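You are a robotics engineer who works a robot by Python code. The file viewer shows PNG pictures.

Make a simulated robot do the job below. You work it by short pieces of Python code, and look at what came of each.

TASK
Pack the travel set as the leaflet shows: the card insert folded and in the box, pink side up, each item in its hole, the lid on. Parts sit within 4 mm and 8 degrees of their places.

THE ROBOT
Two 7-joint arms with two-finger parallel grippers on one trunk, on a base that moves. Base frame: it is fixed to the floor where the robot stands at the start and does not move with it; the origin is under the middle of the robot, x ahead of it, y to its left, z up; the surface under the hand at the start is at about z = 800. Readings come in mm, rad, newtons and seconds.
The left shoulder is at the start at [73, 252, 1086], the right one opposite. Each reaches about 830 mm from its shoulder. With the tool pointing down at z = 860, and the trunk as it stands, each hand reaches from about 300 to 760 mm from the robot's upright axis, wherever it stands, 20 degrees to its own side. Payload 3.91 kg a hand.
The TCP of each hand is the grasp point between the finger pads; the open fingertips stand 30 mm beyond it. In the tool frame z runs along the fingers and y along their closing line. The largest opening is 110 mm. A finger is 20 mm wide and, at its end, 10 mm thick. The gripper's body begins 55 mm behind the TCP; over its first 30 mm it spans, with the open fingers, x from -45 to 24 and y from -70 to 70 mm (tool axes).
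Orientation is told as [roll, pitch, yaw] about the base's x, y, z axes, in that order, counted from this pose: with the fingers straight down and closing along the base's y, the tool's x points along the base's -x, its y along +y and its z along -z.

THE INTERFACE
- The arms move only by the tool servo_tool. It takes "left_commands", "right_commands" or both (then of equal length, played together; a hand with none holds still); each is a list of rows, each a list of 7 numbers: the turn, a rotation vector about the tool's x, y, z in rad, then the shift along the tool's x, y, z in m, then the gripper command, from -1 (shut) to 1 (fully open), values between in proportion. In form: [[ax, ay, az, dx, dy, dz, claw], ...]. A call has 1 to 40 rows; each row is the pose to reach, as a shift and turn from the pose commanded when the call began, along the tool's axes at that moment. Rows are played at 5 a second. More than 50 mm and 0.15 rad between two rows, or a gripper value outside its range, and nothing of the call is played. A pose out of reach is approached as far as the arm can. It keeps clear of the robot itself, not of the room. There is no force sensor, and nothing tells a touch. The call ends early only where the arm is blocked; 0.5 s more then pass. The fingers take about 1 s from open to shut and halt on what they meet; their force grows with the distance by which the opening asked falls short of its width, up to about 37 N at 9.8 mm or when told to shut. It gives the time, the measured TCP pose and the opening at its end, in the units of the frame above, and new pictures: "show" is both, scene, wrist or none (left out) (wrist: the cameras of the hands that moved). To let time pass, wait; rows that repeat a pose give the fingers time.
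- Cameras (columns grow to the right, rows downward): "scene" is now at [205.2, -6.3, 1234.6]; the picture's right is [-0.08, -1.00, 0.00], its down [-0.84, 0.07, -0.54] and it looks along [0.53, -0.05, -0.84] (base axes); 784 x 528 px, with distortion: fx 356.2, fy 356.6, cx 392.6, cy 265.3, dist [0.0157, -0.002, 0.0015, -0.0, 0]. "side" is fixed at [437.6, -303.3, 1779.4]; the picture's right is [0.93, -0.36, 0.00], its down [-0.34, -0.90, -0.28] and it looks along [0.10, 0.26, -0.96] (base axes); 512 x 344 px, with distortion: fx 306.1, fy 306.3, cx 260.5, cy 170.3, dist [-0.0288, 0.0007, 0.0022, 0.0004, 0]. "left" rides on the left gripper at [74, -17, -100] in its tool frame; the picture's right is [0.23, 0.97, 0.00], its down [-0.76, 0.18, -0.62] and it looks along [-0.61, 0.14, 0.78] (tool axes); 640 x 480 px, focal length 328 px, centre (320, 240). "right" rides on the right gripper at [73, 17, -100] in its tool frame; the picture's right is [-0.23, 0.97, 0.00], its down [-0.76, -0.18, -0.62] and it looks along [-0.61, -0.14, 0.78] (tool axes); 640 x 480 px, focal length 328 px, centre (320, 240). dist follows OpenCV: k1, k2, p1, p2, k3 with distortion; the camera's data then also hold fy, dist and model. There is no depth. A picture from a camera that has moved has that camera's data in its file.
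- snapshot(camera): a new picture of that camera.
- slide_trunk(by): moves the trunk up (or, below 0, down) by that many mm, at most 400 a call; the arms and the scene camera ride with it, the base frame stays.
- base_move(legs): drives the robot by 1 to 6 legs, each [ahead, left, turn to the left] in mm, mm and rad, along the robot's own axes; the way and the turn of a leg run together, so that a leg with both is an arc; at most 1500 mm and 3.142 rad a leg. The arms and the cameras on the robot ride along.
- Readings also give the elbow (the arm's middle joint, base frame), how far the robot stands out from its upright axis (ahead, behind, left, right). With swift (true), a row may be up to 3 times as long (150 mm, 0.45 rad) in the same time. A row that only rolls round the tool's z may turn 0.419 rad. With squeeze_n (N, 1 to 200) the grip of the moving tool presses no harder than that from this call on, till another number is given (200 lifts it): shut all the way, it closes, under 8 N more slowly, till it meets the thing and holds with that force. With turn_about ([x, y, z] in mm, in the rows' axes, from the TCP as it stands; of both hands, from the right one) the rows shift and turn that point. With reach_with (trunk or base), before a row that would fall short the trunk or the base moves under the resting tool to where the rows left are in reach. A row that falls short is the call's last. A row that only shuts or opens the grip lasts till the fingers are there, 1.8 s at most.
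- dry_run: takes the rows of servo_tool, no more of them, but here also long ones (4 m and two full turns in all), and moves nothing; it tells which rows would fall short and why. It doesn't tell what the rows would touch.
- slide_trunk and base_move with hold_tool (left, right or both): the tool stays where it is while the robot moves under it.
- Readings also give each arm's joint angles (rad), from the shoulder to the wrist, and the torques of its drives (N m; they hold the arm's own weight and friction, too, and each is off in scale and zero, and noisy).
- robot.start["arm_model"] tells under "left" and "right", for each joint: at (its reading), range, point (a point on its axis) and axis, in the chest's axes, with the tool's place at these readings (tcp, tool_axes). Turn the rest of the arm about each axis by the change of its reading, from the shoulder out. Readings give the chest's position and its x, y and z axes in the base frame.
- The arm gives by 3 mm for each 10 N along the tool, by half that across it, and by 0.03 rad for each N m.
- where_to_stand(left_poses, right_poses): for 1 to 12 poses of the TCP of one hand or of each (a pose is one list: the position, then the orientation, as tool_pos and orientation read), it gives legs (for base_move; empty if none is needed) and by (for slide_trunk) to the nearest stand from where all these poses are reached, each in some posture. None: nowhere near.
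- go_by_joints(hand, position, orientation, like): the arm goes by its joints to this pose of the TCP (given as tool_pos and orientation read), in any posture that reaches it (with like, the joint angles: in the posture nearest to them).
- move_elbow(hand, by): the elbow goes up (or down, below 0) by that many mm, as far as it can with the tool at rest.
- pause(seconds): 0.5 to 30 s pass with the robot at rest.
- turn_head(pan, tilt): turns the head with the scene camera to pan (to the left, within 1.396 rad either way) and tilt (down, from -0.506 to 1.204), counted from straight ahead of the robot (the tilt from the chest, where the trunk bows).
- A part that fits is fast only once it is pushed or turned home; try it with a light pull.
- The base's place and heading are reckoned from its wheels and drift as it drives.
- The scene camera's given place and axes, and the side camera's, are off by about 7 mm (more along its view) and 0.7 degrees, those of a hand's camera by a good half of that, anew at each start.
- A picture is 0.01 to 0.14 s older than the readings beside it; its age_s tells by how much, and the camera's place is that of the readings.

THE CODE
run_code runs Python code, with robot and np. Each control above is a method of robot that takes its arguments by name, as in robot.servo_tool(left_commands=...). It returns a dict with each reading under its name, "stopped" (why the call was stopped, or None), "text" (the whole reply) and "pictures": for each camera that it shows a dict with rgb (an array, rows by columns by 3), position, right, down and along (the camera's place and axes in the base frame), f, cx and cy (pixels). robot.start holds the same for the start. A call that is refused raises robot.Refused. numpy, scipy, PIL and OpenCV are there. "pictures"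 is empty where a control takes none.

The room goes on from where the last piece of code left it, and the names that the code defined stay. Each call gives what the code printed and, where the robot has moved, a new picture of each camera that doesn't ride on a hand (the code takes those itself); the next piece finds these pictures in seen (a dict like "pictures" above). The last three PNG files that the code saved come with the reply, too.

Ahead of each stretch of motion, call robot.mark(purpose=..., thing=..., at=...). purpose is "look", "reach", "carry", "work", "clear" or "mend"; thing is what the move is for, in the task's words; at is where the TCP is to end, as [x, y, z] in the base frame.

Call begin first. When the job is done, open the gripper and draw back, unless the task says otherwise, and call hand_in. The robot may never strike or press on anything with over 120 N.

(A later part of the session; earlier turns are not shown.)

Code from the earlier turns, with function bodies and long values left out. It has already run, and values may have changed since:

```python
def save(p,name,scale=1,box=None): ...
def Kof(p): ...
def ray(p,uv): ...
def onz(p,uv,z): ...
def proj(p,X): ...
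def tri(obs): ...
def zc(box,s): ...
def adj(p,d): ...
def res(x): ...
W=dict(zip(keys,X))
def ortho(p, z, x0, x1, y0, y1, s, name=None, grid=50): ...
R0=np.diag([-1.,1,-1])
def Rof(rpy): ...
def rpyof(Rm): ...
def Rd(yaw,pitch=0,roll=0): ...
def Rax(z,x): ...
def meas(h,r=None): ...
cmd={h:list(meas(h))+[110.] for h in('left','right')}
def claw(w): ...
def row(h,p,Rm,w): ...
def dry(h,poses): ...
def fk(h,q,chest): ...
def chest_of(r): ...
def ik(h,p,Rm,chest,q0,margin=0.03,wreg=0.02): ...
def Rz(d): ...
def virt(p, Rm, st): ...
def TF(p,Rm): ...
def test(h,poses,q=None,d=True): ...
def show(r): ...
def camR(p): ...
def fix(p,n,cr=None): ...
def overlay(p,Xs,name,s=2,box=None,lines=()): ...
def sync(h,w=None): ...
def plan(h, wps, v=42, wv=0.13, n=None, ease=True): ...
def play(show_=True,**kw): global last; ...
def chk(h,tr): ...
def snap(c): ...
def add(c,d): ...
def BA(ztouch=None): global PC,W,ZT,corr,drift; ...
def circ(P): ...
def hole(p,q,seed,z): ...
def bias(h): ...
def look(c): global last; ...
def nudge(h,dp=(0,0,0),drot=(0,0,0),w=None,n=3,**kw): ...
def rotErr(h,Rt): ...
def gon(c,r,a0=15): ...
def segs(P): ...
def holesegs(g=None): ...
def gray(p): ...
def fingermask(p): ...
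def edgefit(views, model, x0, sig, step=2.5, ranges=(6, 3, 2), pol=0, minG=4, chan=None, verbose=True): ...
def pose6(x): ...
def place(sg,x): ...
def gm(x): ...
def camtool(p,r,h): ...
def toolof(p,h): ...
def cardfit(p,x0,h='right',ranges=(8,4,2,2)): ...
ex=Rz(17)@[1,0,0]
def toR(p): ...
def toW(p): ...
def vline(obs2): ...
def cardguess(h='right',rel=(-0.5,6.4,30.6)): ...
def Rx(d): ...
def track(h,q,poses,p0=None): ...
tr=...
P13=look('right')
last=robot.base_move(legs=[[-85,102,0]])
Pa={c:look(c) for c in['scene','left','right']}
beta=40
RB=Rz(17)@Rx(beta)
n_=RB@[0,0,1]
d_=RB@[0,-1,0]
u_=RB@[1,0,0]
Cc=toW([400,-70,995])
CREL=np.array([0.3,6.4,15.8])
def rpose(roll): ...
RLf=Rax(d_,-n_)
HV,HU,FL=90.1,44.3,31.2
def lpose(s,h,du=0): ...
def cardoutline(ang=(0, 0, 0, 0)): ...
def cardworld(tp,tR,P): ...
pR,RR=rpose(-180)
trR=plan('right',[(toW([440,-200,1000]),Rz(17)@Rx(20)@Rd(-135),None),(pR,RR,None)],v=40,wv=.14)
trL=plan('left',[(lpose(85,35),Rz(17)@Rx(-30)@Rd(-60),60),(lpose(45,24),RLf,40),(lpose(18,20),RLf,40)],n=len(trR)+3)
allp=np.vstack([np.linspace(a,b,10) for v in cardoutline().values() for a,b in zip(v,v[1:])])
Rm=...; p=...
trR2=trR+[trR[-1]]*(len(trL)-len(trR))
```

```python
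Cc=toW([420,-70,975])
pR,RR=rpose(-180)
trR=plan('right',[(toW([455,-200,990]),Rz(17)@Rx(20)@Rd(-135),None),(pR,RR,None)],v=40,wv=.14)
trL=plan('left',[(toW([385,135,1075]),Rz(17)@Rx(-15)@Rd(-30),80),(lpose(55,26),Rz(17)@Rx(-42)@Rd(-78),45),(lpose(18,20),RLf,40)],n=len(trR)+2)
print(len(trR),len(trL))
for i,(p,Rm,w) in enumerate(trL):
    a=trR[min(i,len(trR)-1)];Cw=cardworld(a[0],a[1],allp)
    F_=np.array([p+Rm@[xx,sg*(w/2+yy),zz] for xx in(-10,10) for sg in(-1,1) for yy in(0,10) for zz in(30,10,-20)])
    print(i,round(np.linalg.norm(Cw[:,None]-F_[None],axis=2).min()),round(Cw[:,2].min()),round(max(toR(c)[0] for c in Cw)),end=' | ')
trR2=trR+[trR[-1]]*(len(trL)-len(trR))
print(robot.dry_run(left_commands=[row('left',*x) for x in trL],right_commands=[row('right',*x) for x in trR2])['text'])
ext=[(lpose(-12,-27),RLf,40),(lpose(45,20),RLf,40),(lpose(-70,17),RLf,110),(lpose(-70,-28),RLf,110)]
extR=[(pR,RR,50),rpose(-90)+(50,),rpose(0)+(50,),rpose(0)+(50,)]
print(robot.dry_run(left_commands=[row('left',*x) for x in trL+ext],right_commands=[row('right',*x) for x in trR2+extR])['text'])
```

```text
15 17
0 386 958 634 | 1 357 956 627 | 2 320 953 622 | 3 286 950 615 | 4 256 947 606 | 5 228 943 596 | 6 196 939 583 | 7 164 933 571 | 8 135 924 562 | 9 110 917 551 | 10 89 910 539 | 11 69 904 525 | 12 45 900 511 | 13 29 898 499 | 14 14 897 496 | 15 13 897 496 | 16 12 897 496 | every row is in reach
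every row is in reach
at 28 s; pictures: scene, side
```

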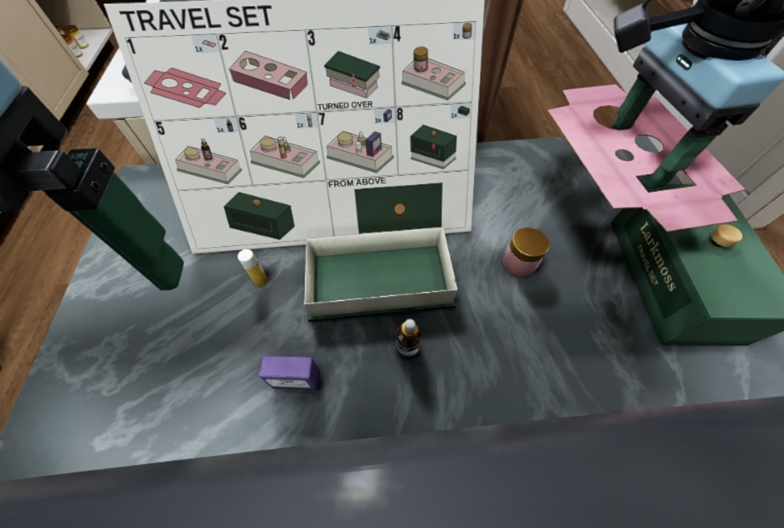

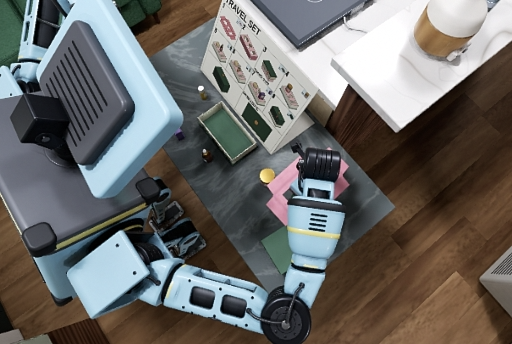

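```python
robot.mark(purpose='reach',thing='card insert end flap',at=list(lpose(18,20)))
play(left=trL,right=trR)
Pb={c:look(c) for c in['scene','left','right']}
def cardlines(ang=(0,0,0,0)):
    tp,tR=meas('right');return [cardworld(tp,tR,v) for v in cardoutline(ang).values()]
def fingerlines(h):
    tp,tR=meas(h);w=last[h+'_width']
    return [np.array([tp+tR@[xx,sg*(w/2+yy),zz] for xx,yy,zz in[(10,0,0),(10,0,30),(-10,0,30),(-10,0,0),(-10,0,30),(-10,10,30),(10,10,30),(10,0,30)]]) for sg in(-1,1)]
overlay(fix(Pb['left'],'left'),[],'a.png',2,lines=cardlines()+fingerlines('left'))
overlay(fix(Pb['right'],'right'),[],'b.png',2,lines=cardlines()+fingerlines('left'))
```

```text
left N 17 t 32.1 [ 431.2  141.4 1078.7] [  0.17 -49.79 -73.05] w 40.8 err [ 0.26 -0.13 -0.39] [ 0.23 -0.04  0.08] q [ 1.93  0.64 -0.98  2.08  1.8  -1.19 -0.13]
right N 17 t 32.1 [460.6  46.6 990.2] [ -39.94   -0.11 -162.83] w 75.8 err [ 1.24 -0.94 -1.02] [-0.1   0.09  0.17] q [ 2.12  0.85 -1.43  2.15 -1.27  1.02  1.25]
at 32 s; pictures: scene, side, a.png, b.png
```

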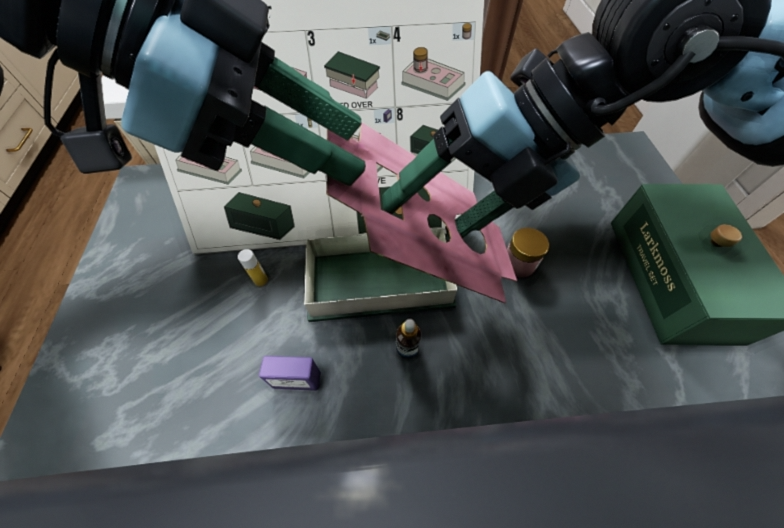

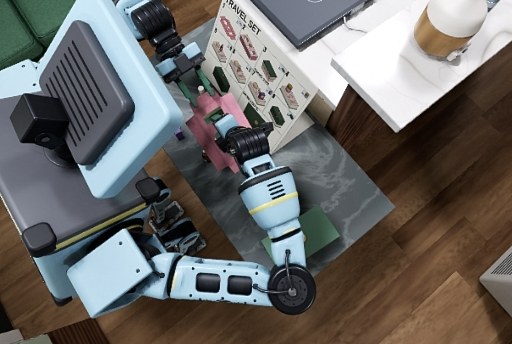

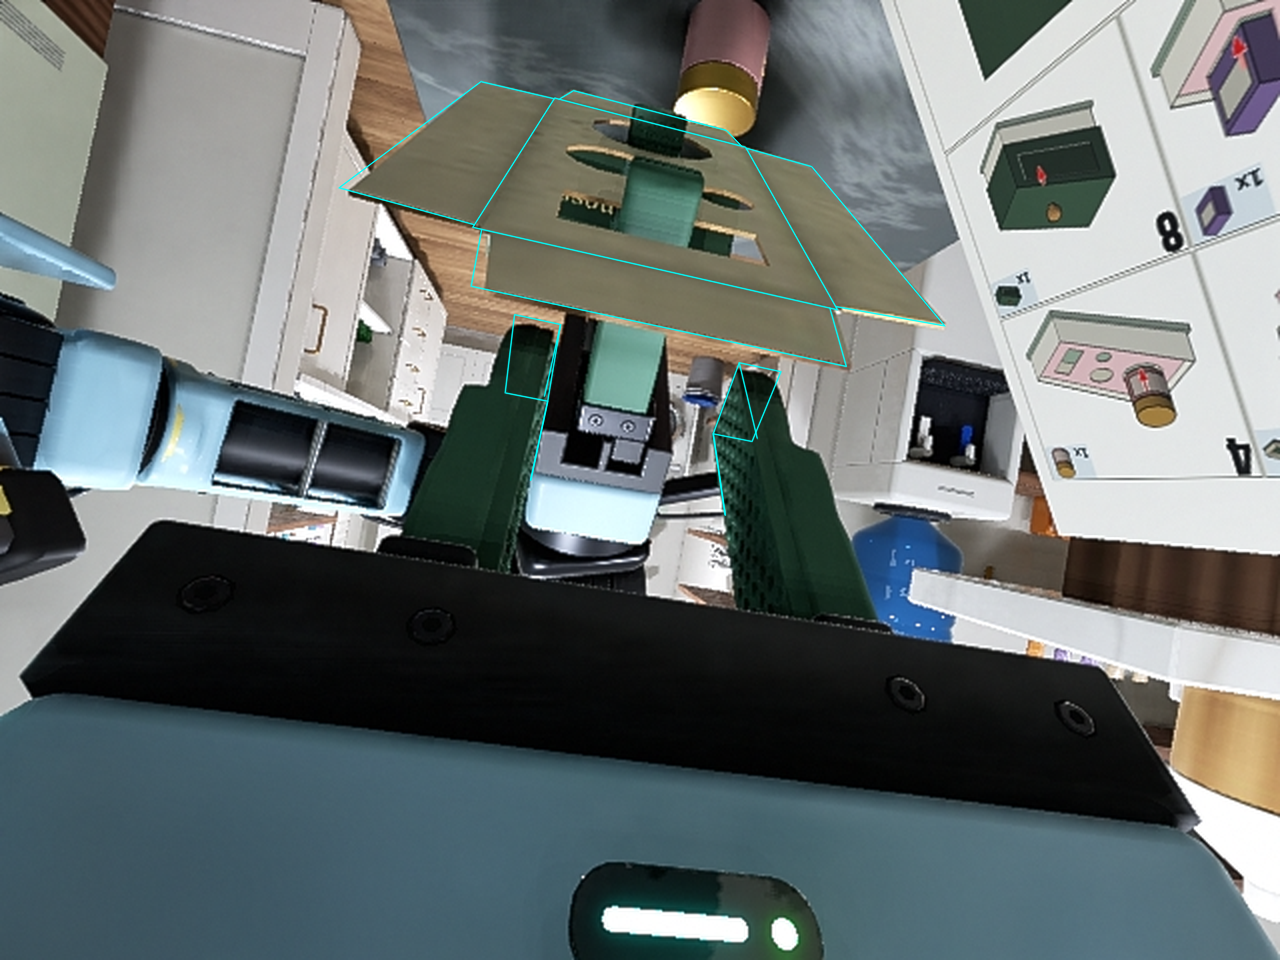

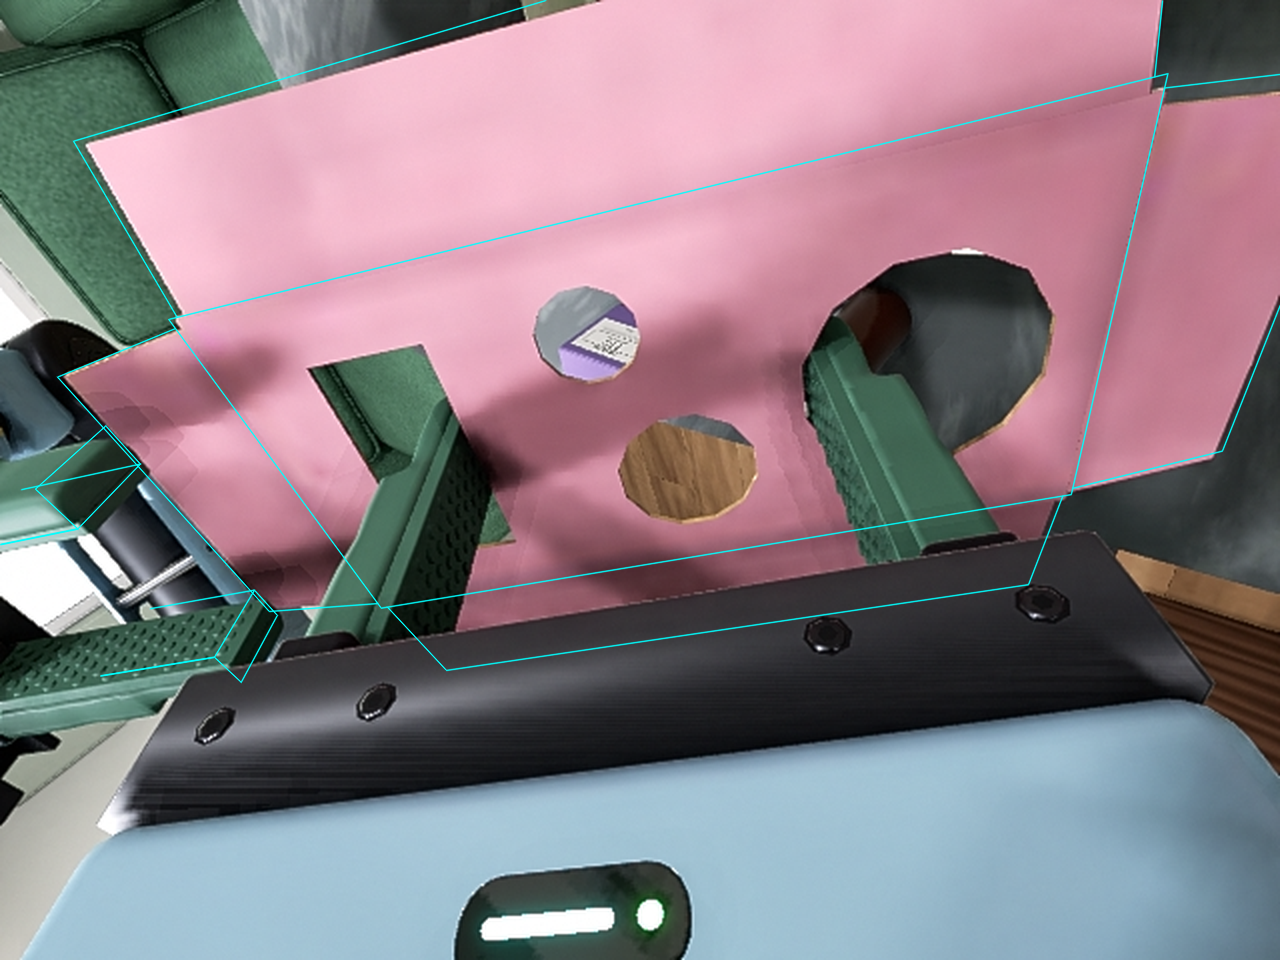

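```python
def sh():
    tp,tR=meas('right');c=tp+tR@CREL;lp,lR=meas('left');t=lp+lR@[0,0,30]-c
    return np.array([-t@d_-HV,t@n_,t@u_])
print(sh())
robot.mark(purpose='work',thing='card insert end flap',at=list(lpose(-9,-27)))
tr=plan('left',[(lpose(15,-1),None,None),(lpose(13,-14),None,None),(lpose(6,-23),None,None),(lpose(-2,-26.5),None,None),(lpose(-9,-27),None,None)],v=9)
play(left=tr);print(sh())
Pc={c:look(c) for c in['left','right']}
overlay(fix(Pc['left'],'left'),[],'a.png',3,(120,0,540,300),lines=cardlines((0,0,0,118)))
save(Pc['right'],'b.png',2)
xx=cardfit(Pc['right'],cardguess(rel=(.3,6.4,17.4)))
```

```text
[19.24 19.68 -0.58]
left N 9 t 34.2 [ 429.1  151.1 1026.5] [ -0.23 -49.96 -72.77] w 40.8 err [0.94 0.46 0.77] [-0.01  0.15  0.06] q [ 1.8   0.7  -1.01  2.14  1.72 -1.14 -0.19]
[ -6.56 -26.72   0.12]
n 120 med px 0.21
card [ 458.93   52.65  972.29  -39.66   -0.07 -163.71] in tool [ 0.38  6.41 17.02] [ 0.2   0.55 -0.66] tool [460.35  46.81 989.47]
at 34 s; pictures: scene, side, a.png, b.png
```

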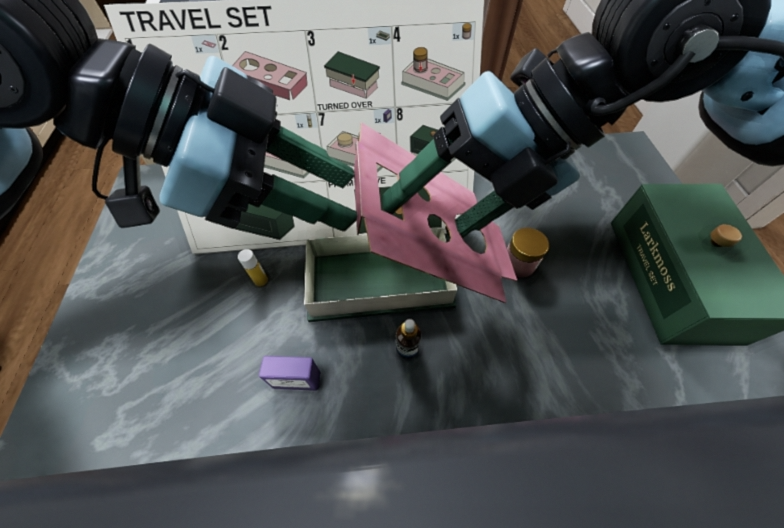

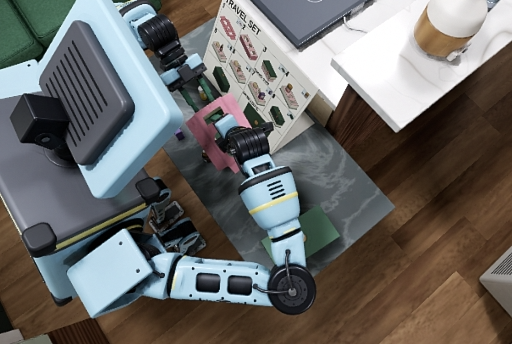

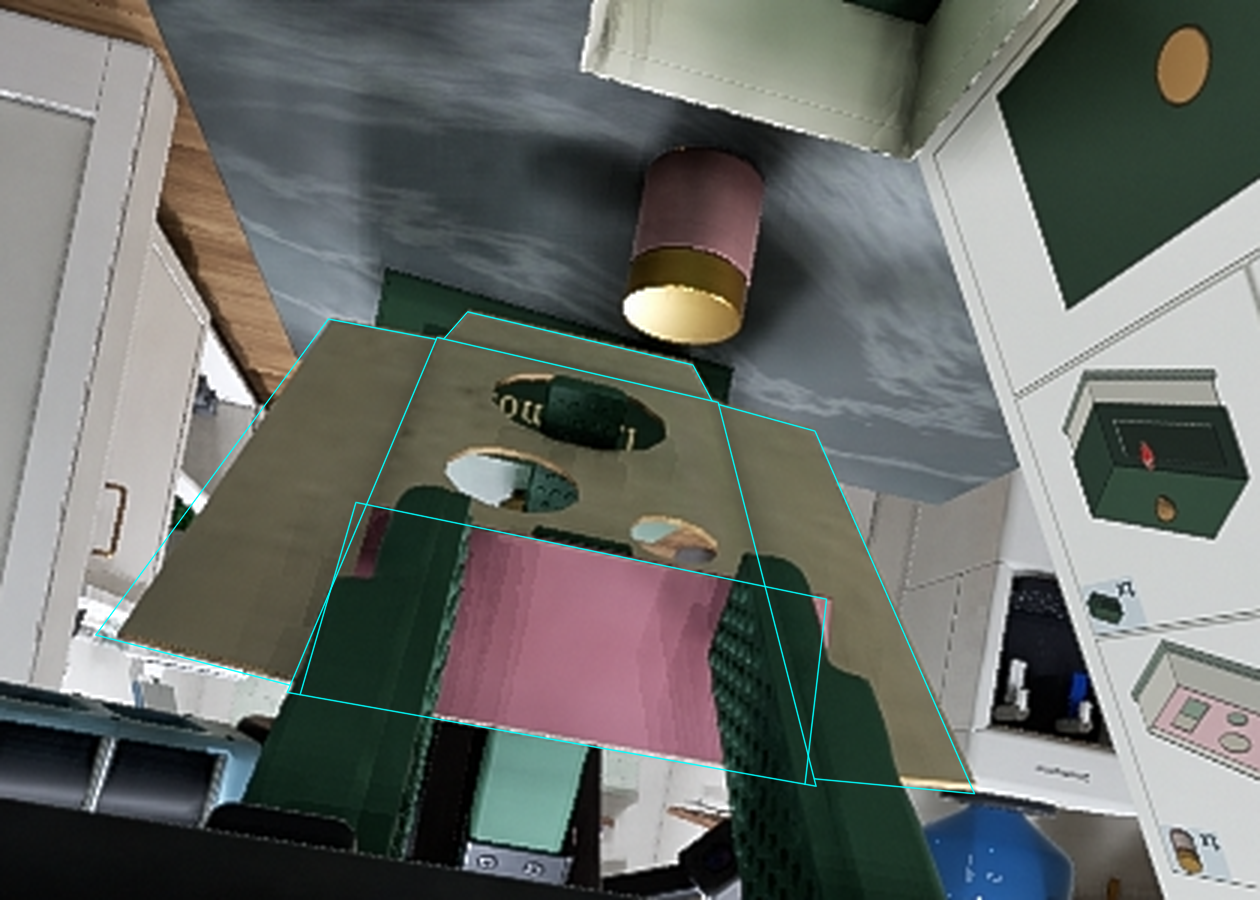

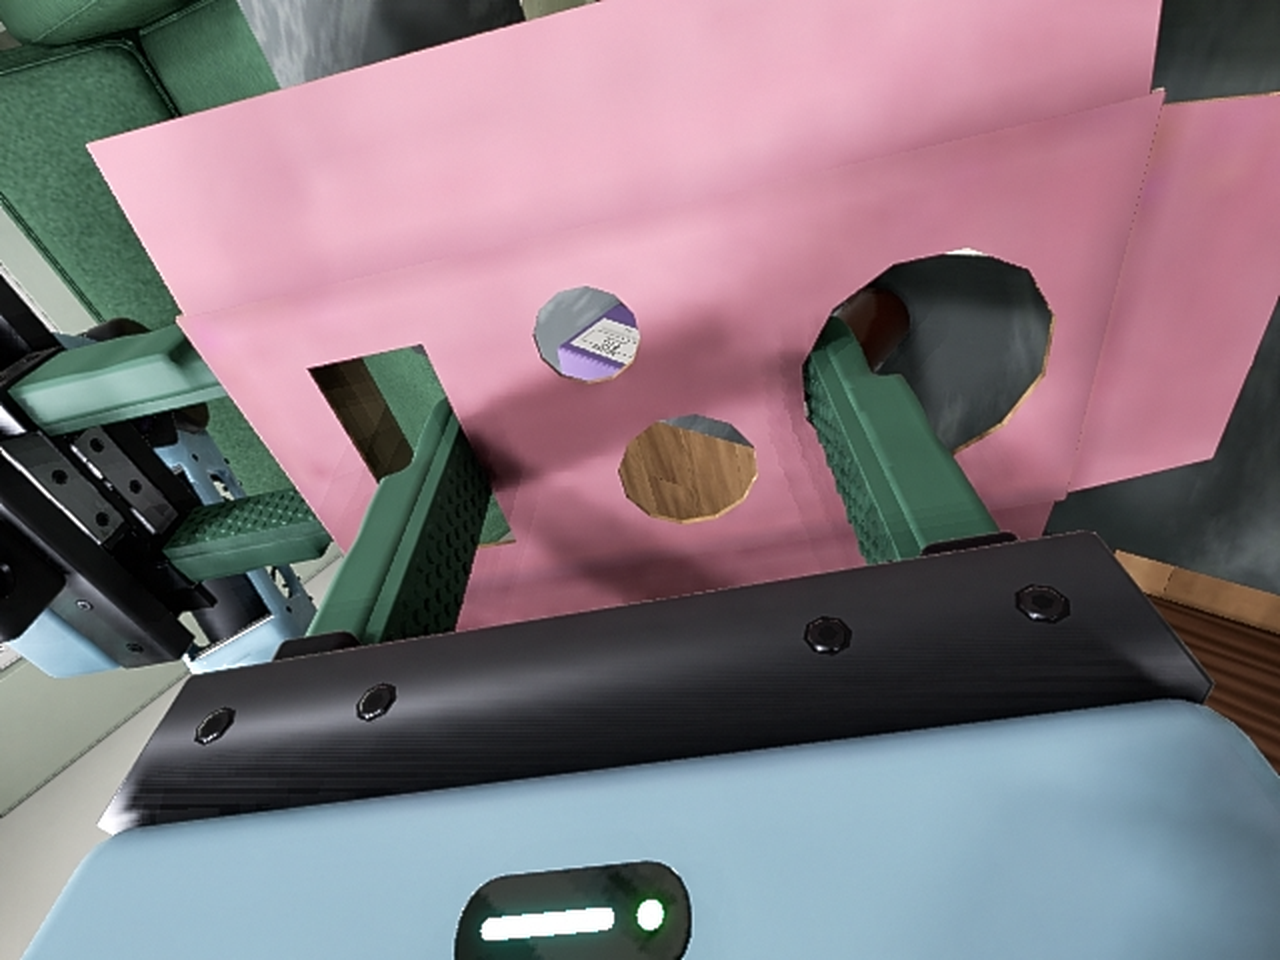

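```python
robot.mark(purpose='clear',thing='card insert end flap',at=list(lpose(22,-25)))
play(left=plan('left',[(lpose(22,-25),None,None)],v=14));print(sh())
Pd={c:look(c) for c in['left','right','scene']}
overlay(fix(Pd['left'],'left'),[],'a.png',4,(160,40,480,280),lines=cardlines((0,0,0,90)))
overlay(fix(Pd['scene'],'scene'),[],'b.png',6,(300,100,530,310),lines=cardlines((0,0,0,90)))
```

```text
left N 5 t 35.5 [ 421.2  172.1 1047.3] [ -0.11 -49.85 -72.71] w 40.8 err [-0.39 -0.02  0.11] [0.12 0.12 0.2 ] q [ 1.85  0.76 -0.98  2.14  1.82 -1.17 -0.22]
[ 23.7  -25.16  -1.15]
at 36 s; pictures: scene, side, a.png, b.png
```

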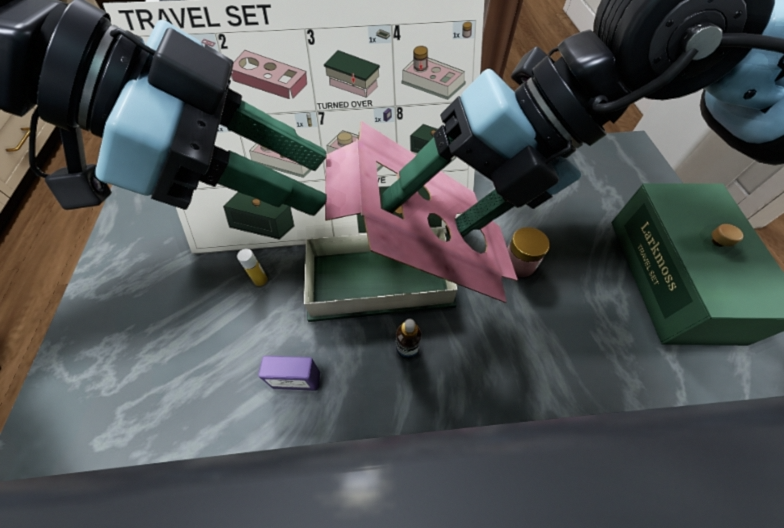

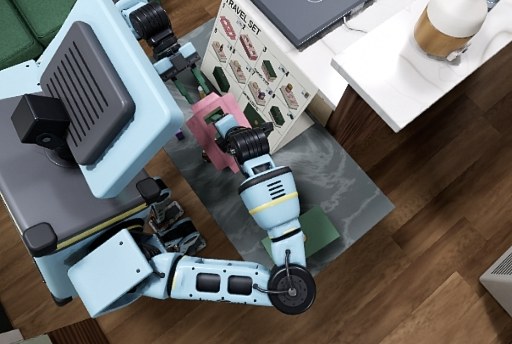

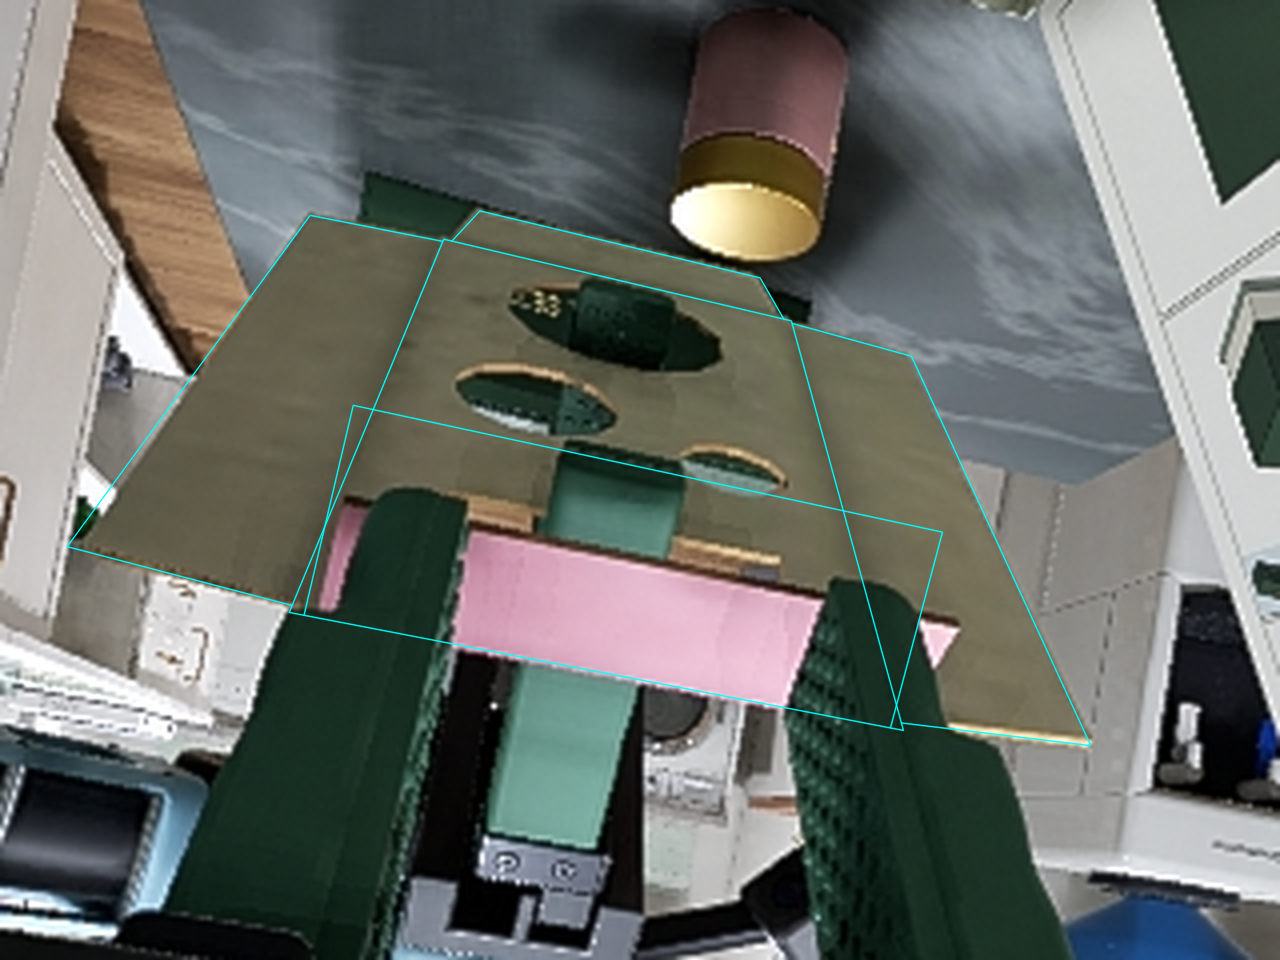

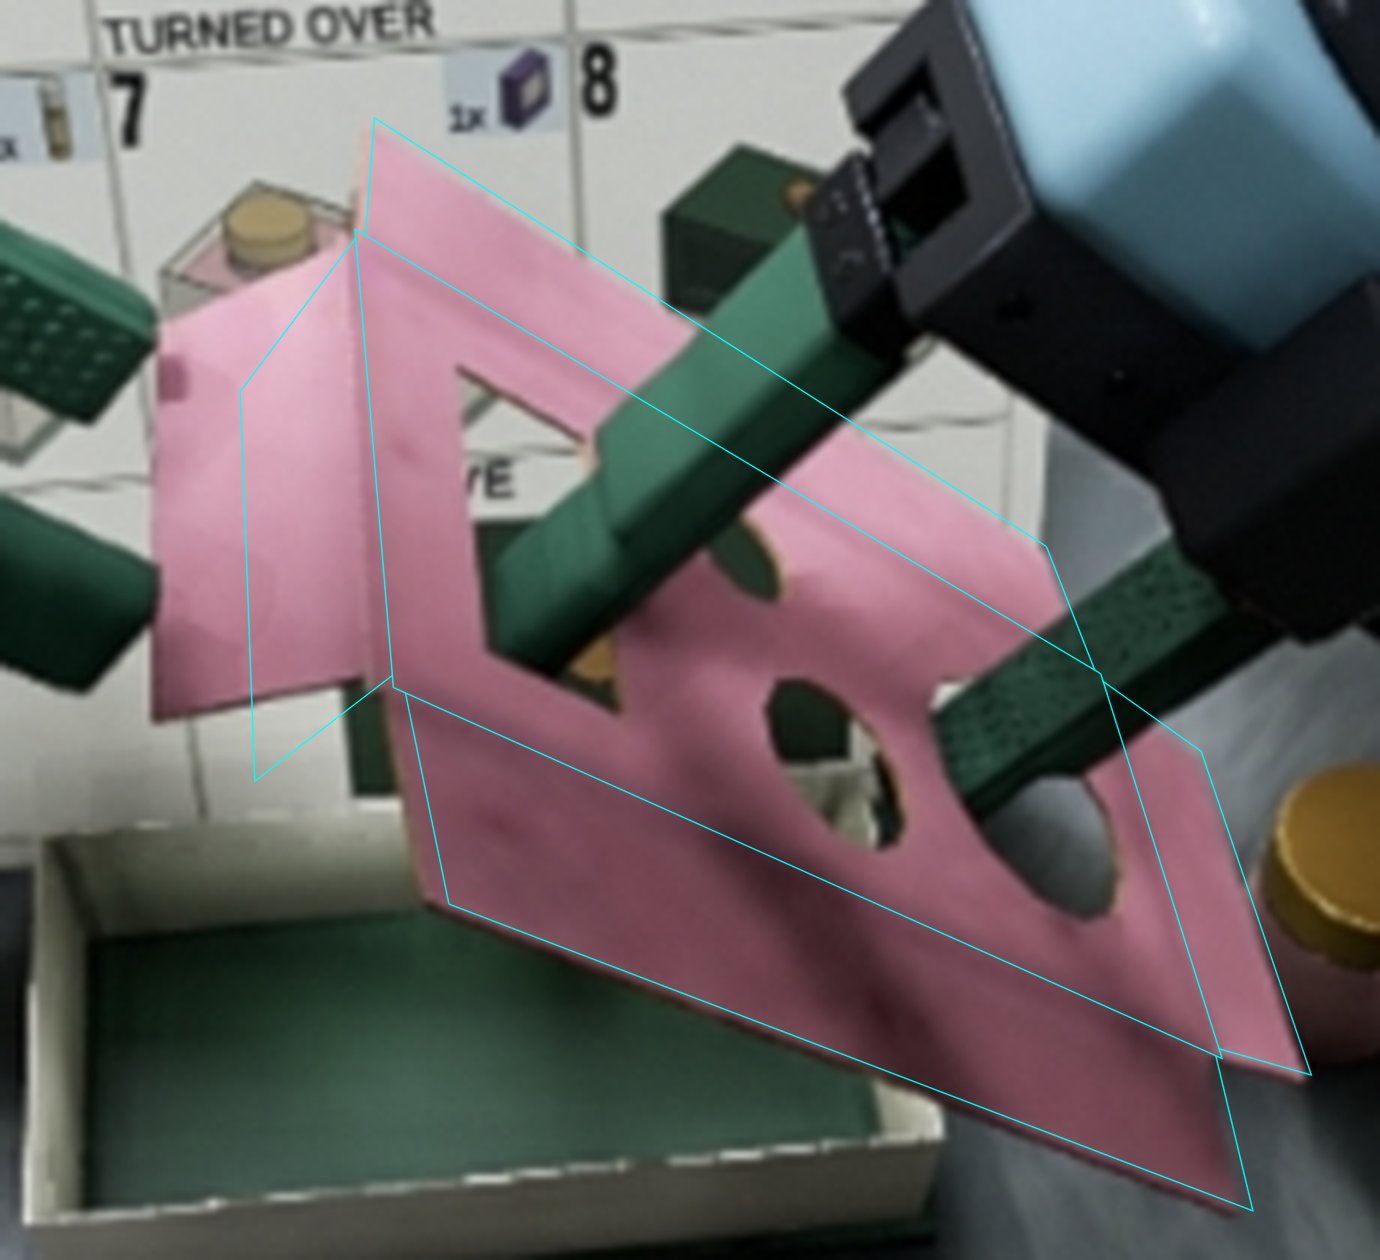

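```python
def flapangle(q,name,uvs,rng=(0,180),pose=None):
    tp,tR=pose or meas('right');best=[]
    for a in np.arange(*rng,.5):
        L_=proj(q,cardworld(tp,tR,cardoutline((a,a,a,a))[name][1:3]));d=L_[1]-L_[0];d/=np.linalg.norm(d)
        best.append((np.mean([((np.array(u)-L_[0])@[-d[1],d[0]])**2 for u in uvs])**.5,a))
    return min(best)
z_=zc((160,40),4);print(flapangle(fix(Pd['left'],'left'),'right',[z_(345,503),z_(960,627)],(0,110)))
z_=zc((300,100),6);print(flapangle(fix(Pd['scene'],'scene'),'right',[z_(160+8,325),z_(153+20,720)],(35,110)))
# through the square hole in the right camera, while pushed
print(flapangle(fix(Pc['right'],'right'),'right',[(356/2,359/2),(408/2,444/2)],(90,170)))
```

```text
(np.float64(0.31632660171704446), np.float64(58.0))
(np.float64(0.05269394563305452), np.float64(61.0))
(np.float64(0.9864654877956531), np.float64(123.5))
at 36 s; pictures: none, as the robot has not moved
```

```python
def flapedge(name,a,side,t=1.1):
    # free edge; side=+1 pink face, -1 kraft face; hinge at mid thickness
    r=np.radians(a);c,s=np.cos(r),np.sin(r);o=FL*c+side*t/2*s;z=-t/2-FL*s+side*t/2*c
    if name in('near','far'):
        sg=-1 if name=='near' else 1;return np.array([(sg*(HU+o),-84.3,z),(sg*(HU+o),84.3,z)])
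    sg=1 if name=='left' else -1;return np.array([(-38.4,sg*(HV+o),z),(38.4,sg*(HV+o),z)])
def fang(q,x6,name,uvs,side,rng=(0,180)):
    p,Rm=pose6(x6);best=[]
    for a in np.arange(*rng,.5):
        L_=proj(q,p+flapedge(name,a,side)@Rm.T);d=L_[1]-L_[0];d/=np.linalg.norm(d)
        best.append((round(float(np.mean([((np.array(u)-L_[0])@[-d[1],d[0]])**2 for u in uvs])**.5),2),float(a)))
    return min(best)
print(fang(fix(Pc['right'],'right'),xx,'right',[(356/2-.25,359/2-.25),(408/2-.25,444/2-.25)],-1,(90,170)))
robot.mark(purpose='work',thing='card insert end flap',at=list(lpose(-20,-22)))
tr=plan('left',[(lpose(0,-27),None,None),(lpose(-12,-26.5),None,None),(lpose(-20.5,-22.5),None,None)],v=12)
play(left=tr);print(sh())
Pe={c:look(c) for c in['left','right']}
overlay(fix(Pe['left'],'left'),[],'a.png',4,(160,60,480,300),lines=cardlines((0,0,0,148)))
save(Pe['right'],'b.png',6,(120,140,320,300))
xx=cardfit(Pe['right'],xx)
```

```text
(1.05, 115.0)
left N 6 t 37.2 [ 432.7  139.6 1022.3] [ -0.11 -49.85 -72.82] w 40.8 err [1.12 0.15 0.51] [0.12 0.12 0.09] q [ 1.82  0.67 -1.04  2.13  1.7  -1.12 -0.17]
[-18.81 -22.39   0.33]
n 118 med px 0.17
card [ 458.92   52.23  972.66  -39.76   -0.11 -163.68] in tool [ 0.38  6.4  17.  ] [ 0.21  0.48 -0.64] tool [460.34  46.38 989.8 ]
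at 37 s; pictures: scene, side, a.png, b.png
```

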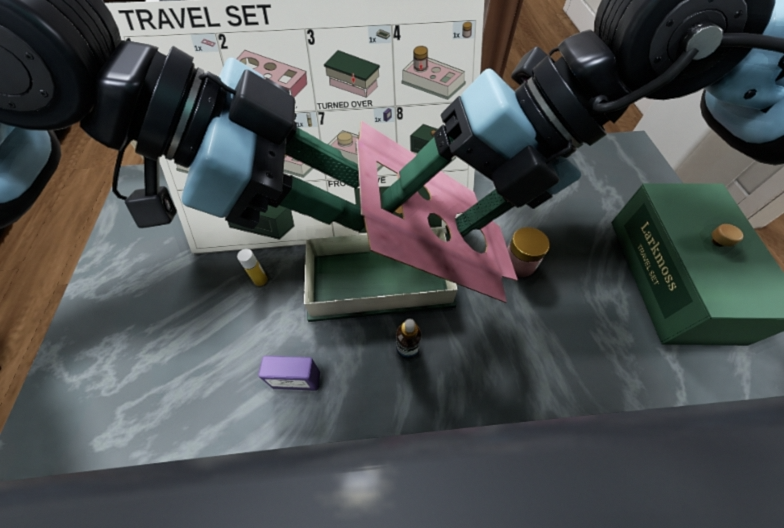

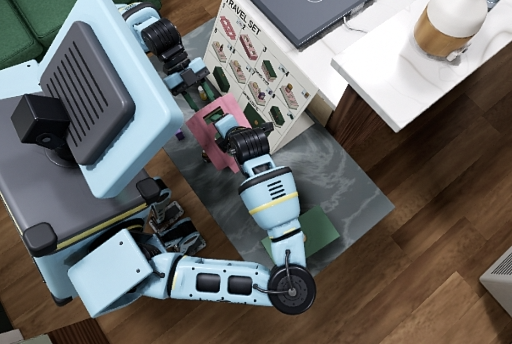

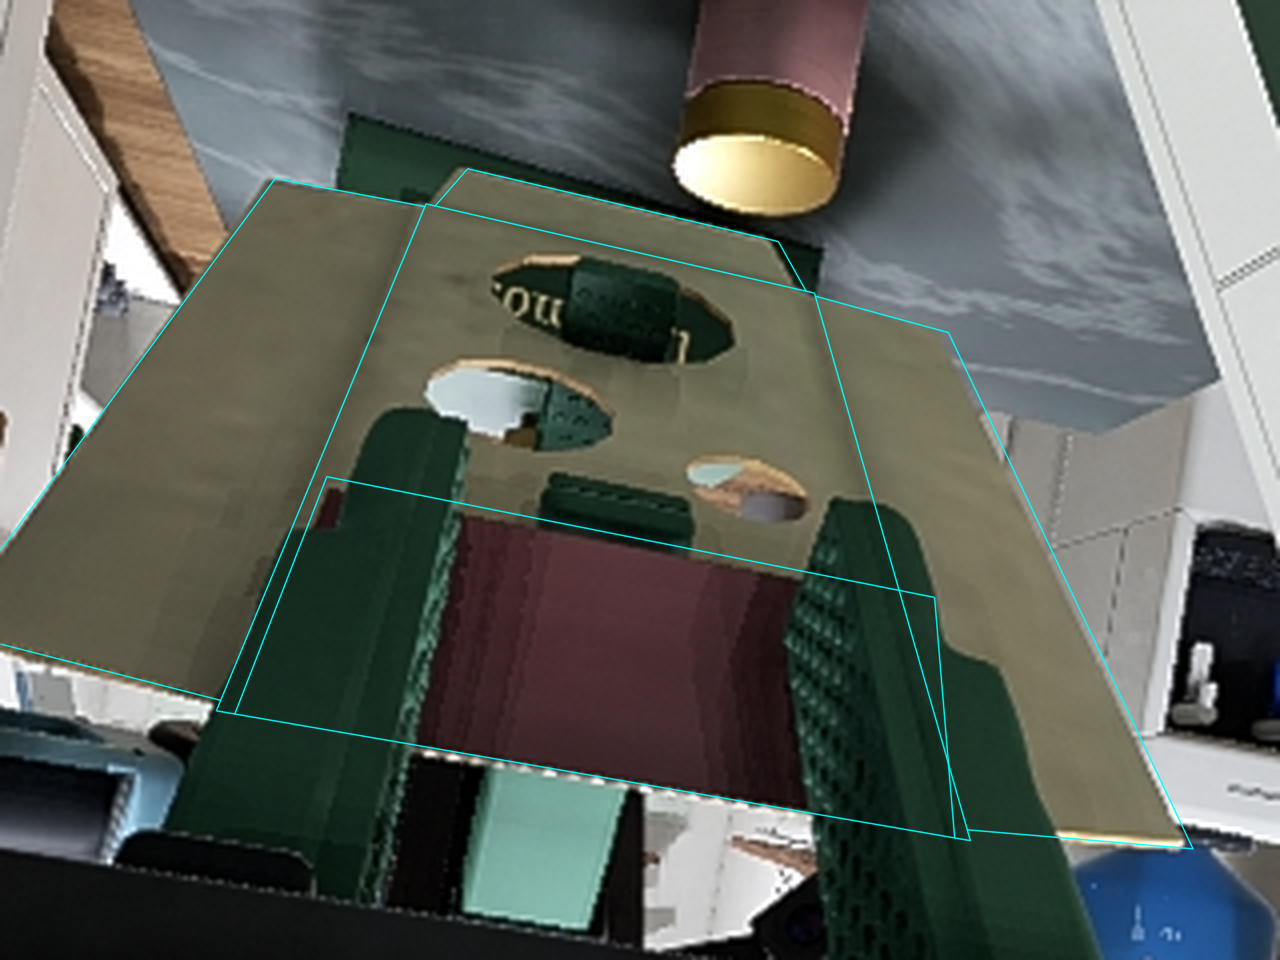

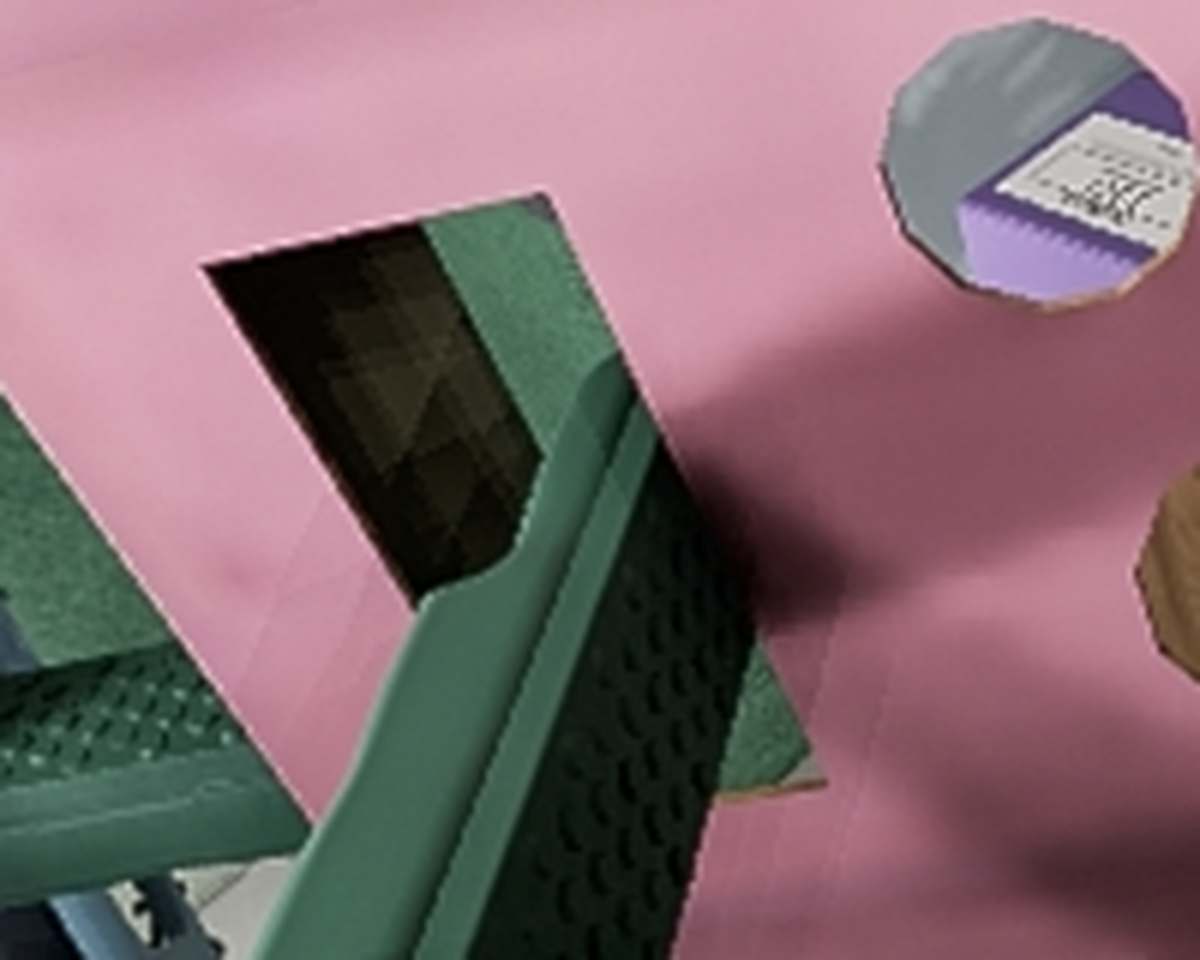

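```python
z_=zc((120,140),6);print(fang(fix(Pe['right'],'right'),xx,'right',[z_(422,224),z_(542,455)],-1,(90,180)))
robot.mark(purpose='clear',thing='card insert end flap',at=list(lpose(18,-25)))
play(left=plan('left',[(lpose(18,-25),None,None)],v=16));print(sh())
Pf={c:look(c) for c in['left','right','scene']}
overlay(fix(Pf['left'],'left'),[],'a.png',4,(160,40,480,280),lines=cardlines((0,0,0,90)))
overlay(fix(Pf['scene'],'scene'),[],'b.png',6,(300,100,530,310),lines=cardlines((0,0,0,90)))
save(Pf['right'],'c.png',6,(120,140,320,300))
```

```text
(0.16, 141.0)
left N 5 t 38.6 [ 421.8  170.3 1045. ] [ -0.17 -49.9  -72.71] w 40.8 err [-0.69  1.11  0.38] [0.06 0.13 0.16] q [ 1.84  0.74 -0.97  2.14  1.8  -1.17 -0.21]
[ 20.84 -25.6   -1.13]
at 39 s; pictures: scene, side, a.png, b.png, c.png
```

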